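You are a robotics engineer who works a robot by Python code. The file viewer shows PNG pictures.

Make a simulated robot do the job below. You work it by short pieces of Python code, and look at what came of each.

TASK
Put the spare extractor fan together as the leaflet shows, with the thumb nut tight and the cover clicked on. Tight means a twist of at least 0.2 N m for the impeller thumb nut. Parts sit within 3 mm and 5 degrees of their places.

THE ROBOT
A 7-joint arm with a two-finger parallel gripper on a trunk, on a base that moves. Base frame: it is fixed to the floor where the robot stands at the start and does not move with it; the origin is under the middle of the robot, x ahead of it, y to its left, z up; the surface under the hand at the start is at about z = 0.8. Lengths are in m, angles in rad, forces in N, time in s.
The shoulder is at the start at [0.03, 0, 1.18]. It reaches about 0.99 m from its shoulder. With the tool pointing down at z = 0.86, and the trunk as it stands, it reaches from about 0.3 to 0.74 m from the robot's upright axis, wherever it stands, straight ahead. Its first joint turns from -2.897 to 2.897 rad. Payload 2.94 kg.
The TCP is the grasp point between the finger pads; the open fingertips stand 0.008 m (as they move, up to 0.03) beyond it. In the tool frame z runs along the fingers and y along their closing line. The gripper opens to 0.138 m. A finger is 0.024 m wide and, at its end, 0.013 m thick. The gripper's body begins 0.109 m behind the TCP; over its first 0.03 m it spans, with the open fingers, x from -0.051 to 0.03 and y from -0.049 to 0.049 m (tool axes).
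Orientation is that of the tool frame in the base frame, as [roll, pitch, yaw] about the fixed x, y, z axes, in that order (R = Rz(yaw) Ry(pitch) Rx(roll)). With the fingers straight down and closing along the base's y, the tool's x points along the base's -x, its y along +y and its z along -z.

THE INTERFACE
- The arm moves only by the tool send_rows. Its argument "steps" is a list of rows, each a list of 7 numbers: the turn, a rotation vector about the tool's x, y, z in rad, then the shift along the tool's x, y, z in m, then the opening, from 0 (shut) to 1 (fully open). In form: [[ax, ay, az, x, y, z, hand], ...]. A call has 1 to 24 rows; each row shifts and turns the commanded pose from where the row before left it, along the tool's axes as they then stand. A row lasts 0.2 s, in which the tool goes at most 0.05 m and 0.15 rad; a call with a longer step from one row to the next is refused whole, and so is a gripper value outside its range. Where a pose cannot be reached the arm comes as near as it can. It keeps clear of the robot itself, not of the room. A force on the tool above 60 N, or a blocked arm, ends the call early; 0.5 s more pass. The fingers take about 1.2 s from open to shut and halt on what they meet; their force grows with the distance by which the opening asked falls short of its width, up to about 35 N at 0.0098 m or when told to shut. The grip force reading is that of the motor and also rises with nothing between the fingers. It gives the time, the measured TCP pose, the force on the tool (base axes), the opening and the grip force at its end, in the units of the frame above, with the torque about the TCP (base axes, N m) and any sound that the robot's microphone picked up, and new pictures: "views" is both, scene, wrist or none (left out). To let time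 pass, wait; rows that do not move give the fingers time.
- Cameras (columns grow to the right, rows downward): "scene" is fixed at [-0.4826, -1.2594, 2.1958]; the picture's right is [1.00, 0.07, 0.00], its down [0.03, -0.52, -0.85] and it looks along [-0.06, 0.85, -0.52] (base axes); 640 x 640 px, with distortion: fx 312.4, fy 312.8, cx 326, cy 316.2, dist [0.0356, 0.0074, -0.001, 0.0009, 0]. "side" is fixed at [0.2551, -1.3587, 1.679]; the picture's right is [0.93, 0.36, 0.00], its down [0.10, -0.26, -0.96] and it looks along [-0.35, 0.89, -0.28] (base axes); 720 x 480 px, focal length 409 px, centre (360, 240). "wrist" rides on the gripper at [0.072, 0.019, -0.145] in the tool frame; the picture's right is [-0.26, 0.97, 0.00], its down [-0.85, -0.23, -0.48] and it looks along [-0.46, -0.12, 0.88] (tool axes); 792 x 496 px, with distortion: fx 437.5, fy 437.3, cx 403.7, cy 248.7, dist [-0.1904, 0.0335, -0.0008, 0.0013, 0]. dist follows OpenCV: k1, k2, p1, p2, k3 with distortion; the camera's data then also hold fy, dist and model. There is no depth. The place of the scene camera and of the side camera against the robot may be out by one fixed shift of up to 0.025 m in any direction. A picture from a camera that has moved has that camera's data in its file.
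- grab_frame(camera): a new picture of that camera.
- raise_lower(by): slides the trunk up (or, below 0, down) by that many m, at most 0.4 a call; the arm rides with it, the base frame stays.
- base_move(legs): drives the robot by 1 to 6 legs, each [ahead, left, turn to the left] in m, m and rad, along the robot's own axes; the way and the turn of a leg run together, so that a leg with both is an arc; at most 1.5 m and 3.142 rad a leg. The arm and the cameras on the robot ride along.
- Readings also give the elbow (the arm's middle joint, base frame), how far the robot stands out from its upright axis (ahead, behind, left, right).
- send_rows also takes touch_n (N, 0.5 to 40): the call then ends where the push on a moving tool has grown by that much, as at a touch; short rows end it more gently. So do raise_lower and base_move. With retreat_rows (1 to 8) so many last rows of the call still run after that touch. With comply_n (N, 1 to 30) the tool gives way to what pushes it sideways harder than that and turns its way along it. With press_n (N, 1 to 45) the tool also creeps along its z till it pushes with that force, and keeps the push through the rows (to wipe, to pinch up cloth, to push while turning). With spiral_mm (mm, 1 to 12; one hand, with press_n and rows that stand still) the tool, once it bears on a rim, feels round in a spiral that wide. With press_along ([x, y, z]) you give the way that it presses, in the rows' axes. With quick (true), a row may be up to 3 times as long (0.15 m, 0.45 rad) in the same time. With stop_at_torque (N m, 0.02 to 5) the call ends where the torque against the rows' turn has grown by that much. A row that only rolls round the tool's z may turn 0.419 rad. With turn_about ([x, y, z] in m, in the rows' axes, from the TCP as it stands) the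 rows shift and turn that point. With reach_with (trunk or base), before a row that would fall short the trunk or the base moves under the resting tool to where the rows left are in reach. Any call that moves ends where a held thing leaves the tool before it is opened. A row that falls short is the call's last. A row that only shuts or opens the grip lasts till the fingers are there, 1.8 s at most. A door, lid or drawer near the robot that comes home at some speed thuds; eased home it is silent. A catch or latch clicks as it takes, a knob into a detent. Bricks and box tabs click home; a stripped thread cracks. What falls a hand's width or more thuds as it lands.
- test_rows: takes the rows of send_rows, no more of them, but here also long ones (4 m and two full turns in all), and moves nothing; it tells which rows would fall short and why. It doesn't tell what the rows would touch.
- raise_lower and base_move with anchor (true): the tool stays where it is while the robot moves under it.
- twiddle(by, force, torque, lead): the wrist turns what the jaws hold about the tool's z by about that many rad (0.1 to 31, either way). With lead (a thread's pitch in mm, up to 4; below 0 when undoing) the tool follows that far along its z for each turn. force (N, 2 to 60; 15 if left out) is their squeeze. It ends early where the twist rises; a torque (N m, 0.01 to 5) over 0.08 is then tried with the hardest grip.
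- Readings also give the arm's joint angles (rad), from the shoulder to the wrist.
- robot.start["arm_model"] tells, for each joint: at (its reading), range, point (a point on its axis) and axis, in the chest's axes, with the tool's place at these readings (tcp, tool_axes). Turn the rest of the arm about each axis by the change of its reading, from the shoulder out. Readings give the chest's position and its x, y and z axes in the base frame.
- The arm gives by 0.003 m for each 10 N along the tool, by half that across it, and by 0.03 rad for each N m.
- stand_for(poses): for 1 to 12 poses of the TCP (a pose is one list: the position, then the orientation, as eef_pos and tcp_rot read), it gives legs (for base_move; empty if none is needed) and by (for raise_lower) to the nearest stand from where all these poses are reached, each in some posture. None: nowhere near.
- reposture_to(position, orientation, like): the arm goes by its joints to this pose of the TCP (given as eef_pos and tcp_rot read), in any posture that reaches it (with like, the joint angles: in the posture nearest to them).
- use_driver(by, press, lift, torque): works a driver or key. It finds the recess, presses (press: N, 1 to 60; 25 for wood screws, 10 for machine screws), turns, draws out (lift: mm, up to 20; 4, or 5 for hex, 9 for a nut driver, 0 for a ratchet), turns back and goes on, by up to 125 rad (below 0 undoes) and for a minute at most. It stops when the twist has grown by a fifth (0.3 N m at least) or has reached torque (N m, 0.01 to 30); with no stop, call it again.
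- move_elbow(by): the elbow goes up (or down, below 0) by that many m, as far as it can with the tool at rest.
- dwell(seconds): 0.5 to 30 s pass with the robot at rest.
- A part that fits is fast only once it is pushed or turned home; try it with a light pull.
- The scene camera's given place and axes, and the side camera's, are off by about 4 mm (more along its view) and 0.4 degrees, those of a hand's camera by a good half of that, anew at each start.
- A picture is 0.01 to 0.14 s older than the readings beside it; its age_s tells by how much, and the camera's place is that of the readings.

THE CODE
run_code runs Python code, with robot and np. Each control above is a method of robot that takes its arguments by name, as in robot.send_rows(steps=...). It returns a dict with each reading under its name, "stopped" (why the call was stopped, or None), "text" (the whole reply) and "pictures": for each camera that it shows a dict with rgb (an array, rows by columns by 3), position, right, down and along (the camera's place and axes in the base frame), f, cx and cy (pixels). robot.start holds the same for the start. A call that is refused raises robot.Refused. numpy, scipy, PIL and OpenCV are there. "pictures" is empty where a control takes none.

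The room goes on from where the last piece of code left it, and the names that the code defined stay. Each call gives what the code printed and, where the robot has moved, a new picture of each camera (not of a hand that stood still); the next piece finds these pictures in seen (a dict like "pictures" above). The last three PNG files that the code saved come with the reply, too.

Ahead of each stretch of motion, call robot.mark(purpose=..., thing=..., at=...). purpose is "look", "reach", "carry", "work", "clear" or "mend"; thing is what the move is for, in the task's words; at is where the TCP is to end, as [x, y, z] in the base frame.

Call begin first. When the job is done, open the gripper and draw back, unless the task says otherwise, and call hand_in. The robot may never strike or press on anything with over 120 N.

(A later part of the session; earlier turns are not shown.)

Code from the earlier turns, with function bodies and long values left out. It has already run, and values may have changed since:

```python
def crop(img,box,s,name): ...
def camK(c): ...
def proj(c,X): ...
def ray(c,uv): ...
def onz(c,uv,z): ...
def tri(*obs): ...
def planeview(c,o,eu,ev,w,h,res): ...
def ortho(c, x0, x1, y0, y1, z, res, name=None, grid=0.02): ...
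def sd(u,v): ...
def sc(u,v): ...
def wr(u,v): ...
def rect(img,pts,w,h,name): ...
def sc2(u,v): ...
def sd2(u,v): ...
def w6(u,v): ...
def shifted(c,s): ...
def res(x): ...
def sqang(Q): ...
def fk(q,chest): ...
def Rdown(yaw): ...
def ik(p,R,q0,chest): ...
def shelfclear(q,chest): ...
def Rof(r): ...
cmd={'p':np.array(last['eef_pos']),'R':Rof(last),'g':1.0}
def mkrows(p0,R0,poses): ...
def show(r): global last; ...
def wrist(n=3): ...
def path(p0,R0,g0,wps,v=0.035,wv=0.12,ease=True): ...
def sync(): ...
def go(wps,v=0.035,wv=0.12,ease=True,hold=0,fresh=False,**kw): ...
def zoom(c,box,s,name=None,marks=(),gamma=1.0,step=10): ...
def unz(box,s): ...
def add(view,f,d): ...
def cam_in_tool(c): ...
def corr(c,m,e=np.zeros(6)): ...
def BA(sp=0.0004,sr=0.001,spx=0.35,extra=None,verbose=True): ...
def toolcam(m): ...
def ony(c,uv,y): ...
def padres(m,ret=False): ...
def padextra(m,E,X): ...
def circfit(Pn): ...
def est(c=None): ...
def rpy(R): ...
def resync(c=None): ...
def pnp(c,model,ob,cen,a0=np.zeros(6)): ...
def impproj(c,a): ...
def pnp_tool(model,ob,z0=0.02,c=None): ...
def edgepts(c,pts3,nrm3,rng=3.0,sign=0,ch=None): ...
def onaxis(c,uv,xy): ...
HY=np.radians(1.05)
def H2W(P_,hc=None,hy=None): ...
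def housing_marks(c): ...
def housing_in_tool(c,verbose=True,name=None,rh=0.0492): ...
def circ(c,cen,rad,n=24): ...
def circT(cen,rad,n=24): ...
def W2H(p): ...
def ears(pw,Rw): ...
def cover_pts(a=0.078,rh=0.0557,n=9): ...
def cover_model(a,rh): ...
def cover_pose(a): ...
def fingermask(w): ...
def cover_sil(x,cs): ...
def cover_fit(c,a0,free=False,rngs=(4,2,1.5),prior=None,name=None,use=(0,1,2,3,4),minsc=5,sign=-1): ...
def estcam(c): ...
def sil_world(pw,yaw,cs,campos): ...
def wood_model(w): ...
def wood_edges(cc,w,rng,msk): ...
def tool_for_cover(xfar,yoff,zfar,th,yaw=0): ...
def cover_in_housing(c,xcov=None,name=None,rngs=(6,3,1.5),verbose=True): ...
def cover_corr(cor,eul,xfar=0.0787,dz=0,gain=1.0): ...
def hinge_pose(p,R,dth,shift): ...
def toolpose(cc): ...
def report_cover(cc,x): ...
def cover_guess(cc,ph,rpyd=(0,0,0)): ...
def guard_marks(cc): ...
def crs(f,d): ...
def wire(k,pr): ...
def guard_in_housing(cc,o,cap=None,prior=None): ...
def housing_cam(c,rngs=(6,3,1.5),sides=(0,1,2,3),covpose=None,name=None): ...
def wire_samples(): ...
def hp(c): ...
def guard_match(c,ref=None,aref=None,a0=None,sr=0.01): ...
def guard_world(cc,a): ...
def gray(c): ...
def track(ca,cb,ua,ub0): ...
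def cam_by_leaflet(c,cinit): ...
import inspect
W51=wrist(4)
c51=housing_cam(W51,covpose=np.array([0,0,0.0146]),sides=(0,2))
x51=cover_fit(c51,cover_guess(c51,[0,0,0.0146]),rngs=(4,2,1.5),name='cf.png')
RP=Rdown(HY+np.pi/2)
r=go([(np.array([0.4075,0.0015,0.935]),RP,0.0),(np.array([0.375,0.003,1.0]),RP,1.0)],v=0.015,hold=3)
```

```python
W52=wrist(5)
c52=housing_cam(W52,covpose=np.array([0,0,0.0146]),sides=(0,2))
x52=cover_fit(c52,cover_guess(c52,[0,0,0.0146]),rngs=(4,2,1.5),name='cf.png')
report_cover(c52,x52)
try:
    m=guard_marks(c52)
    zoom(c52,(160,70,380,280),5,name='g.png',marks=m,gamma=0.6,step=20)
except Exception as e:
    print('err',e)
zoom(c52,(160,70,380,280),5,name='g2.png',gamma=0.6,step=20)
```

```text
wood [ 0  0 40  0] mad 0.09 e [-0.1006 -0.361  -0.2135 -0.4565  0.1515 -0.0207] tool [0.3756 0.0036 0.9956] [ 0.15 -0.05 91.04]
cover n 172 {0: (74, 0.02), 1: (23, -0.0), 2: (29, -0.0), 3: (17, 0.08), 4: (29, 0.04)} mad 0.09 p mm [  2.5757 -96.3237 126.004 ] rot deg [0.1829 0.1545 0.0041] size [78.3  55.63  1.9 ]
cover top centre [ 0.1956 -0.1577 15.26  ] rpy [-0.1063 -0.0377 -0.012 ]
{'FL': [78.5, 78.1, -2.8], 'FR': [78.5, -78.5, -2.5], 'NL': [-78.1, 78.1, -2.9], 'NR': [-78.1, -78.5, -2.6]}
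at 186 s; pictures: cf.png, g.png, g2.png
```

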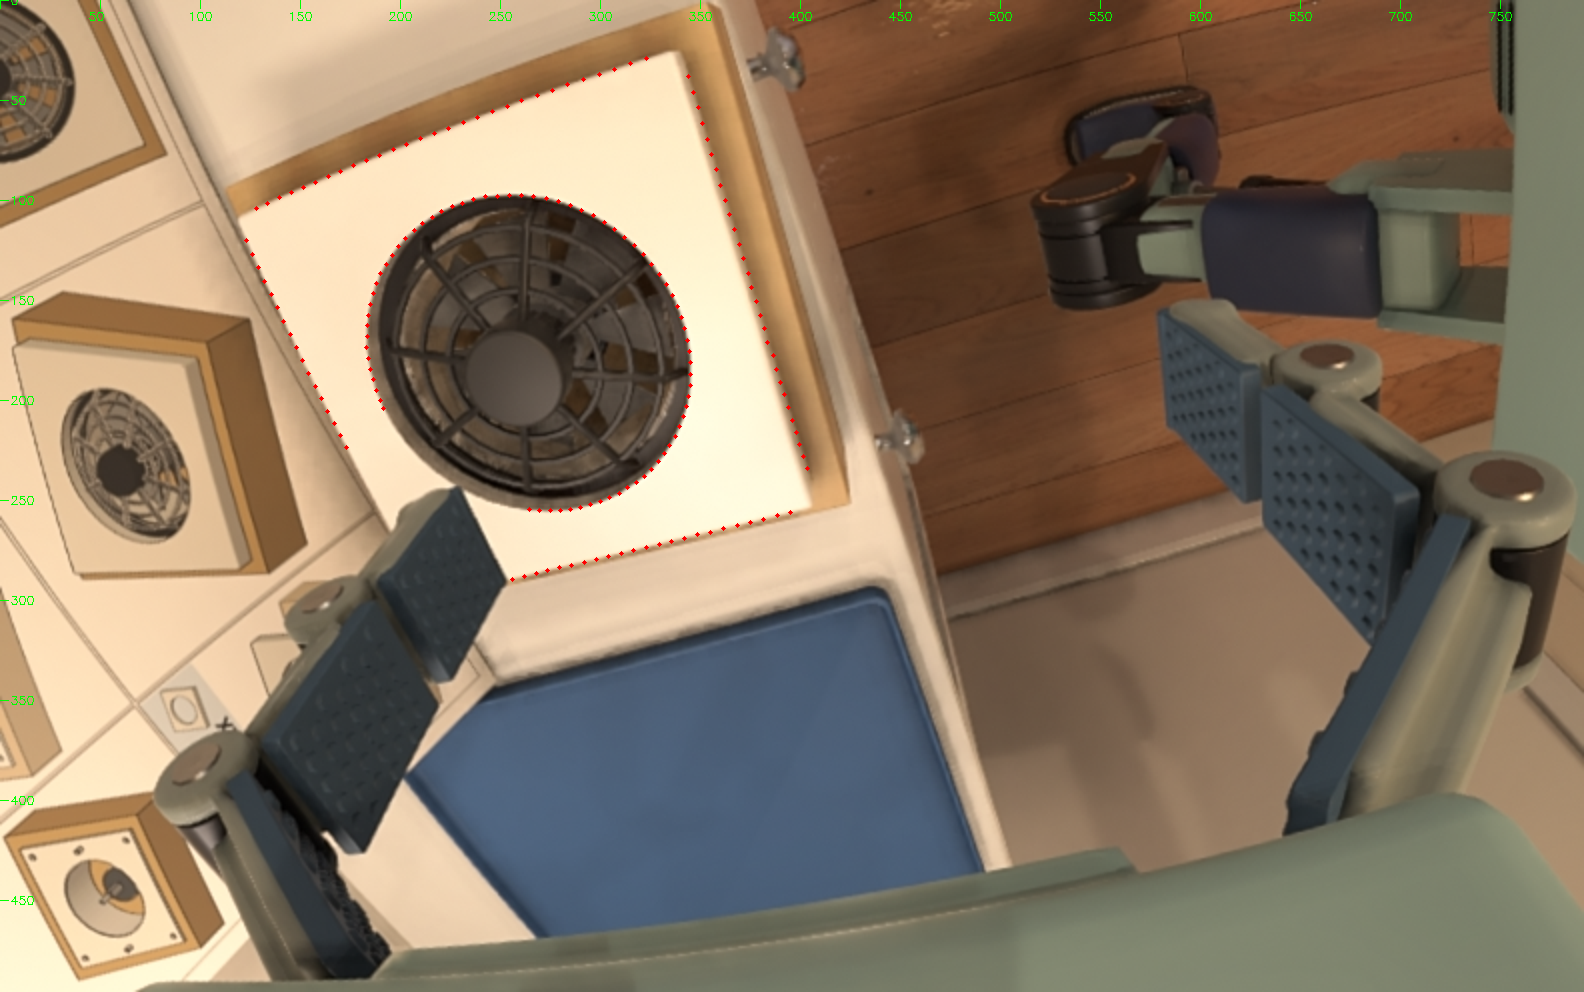

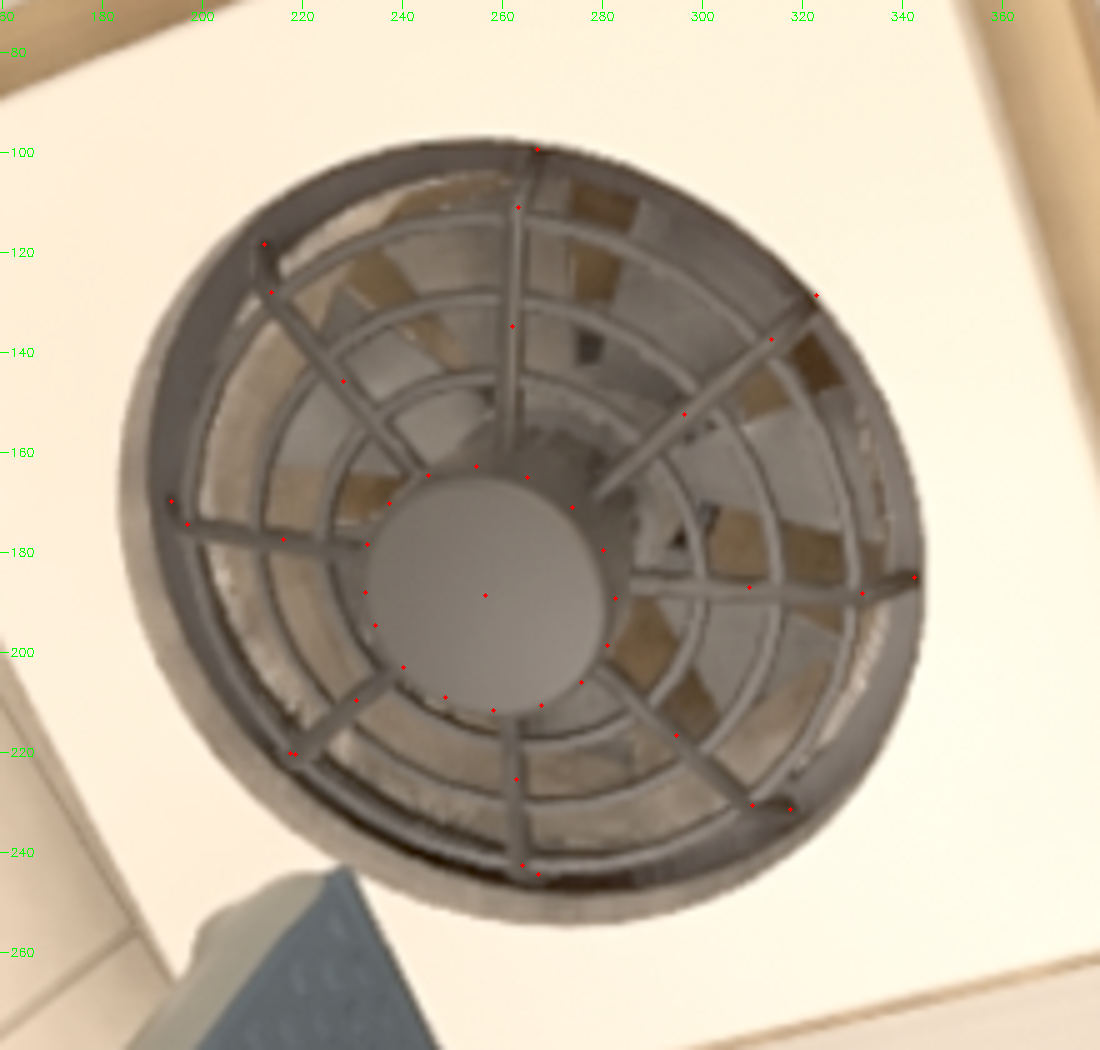

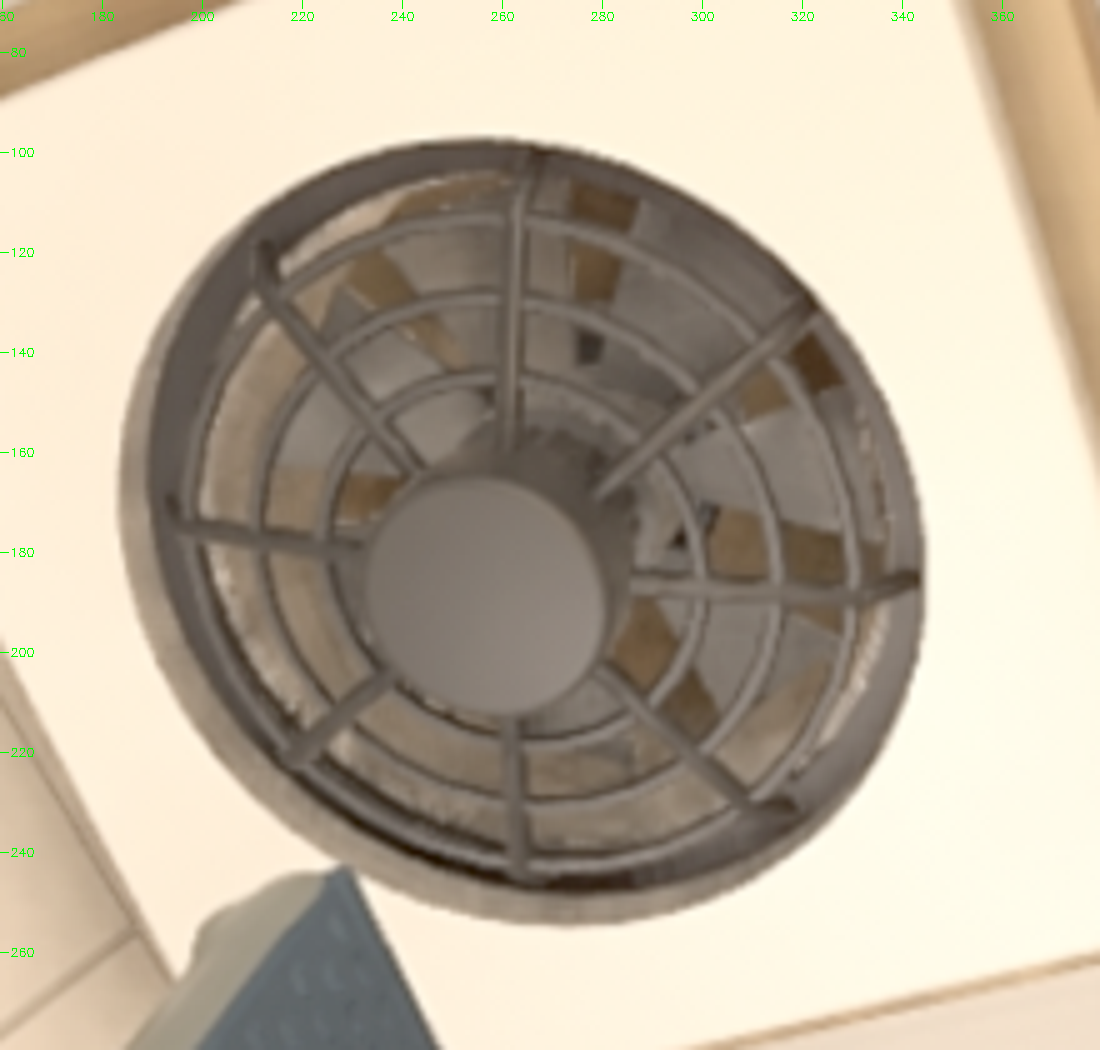

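Request:
hand_in()

```text
Handed in.
```

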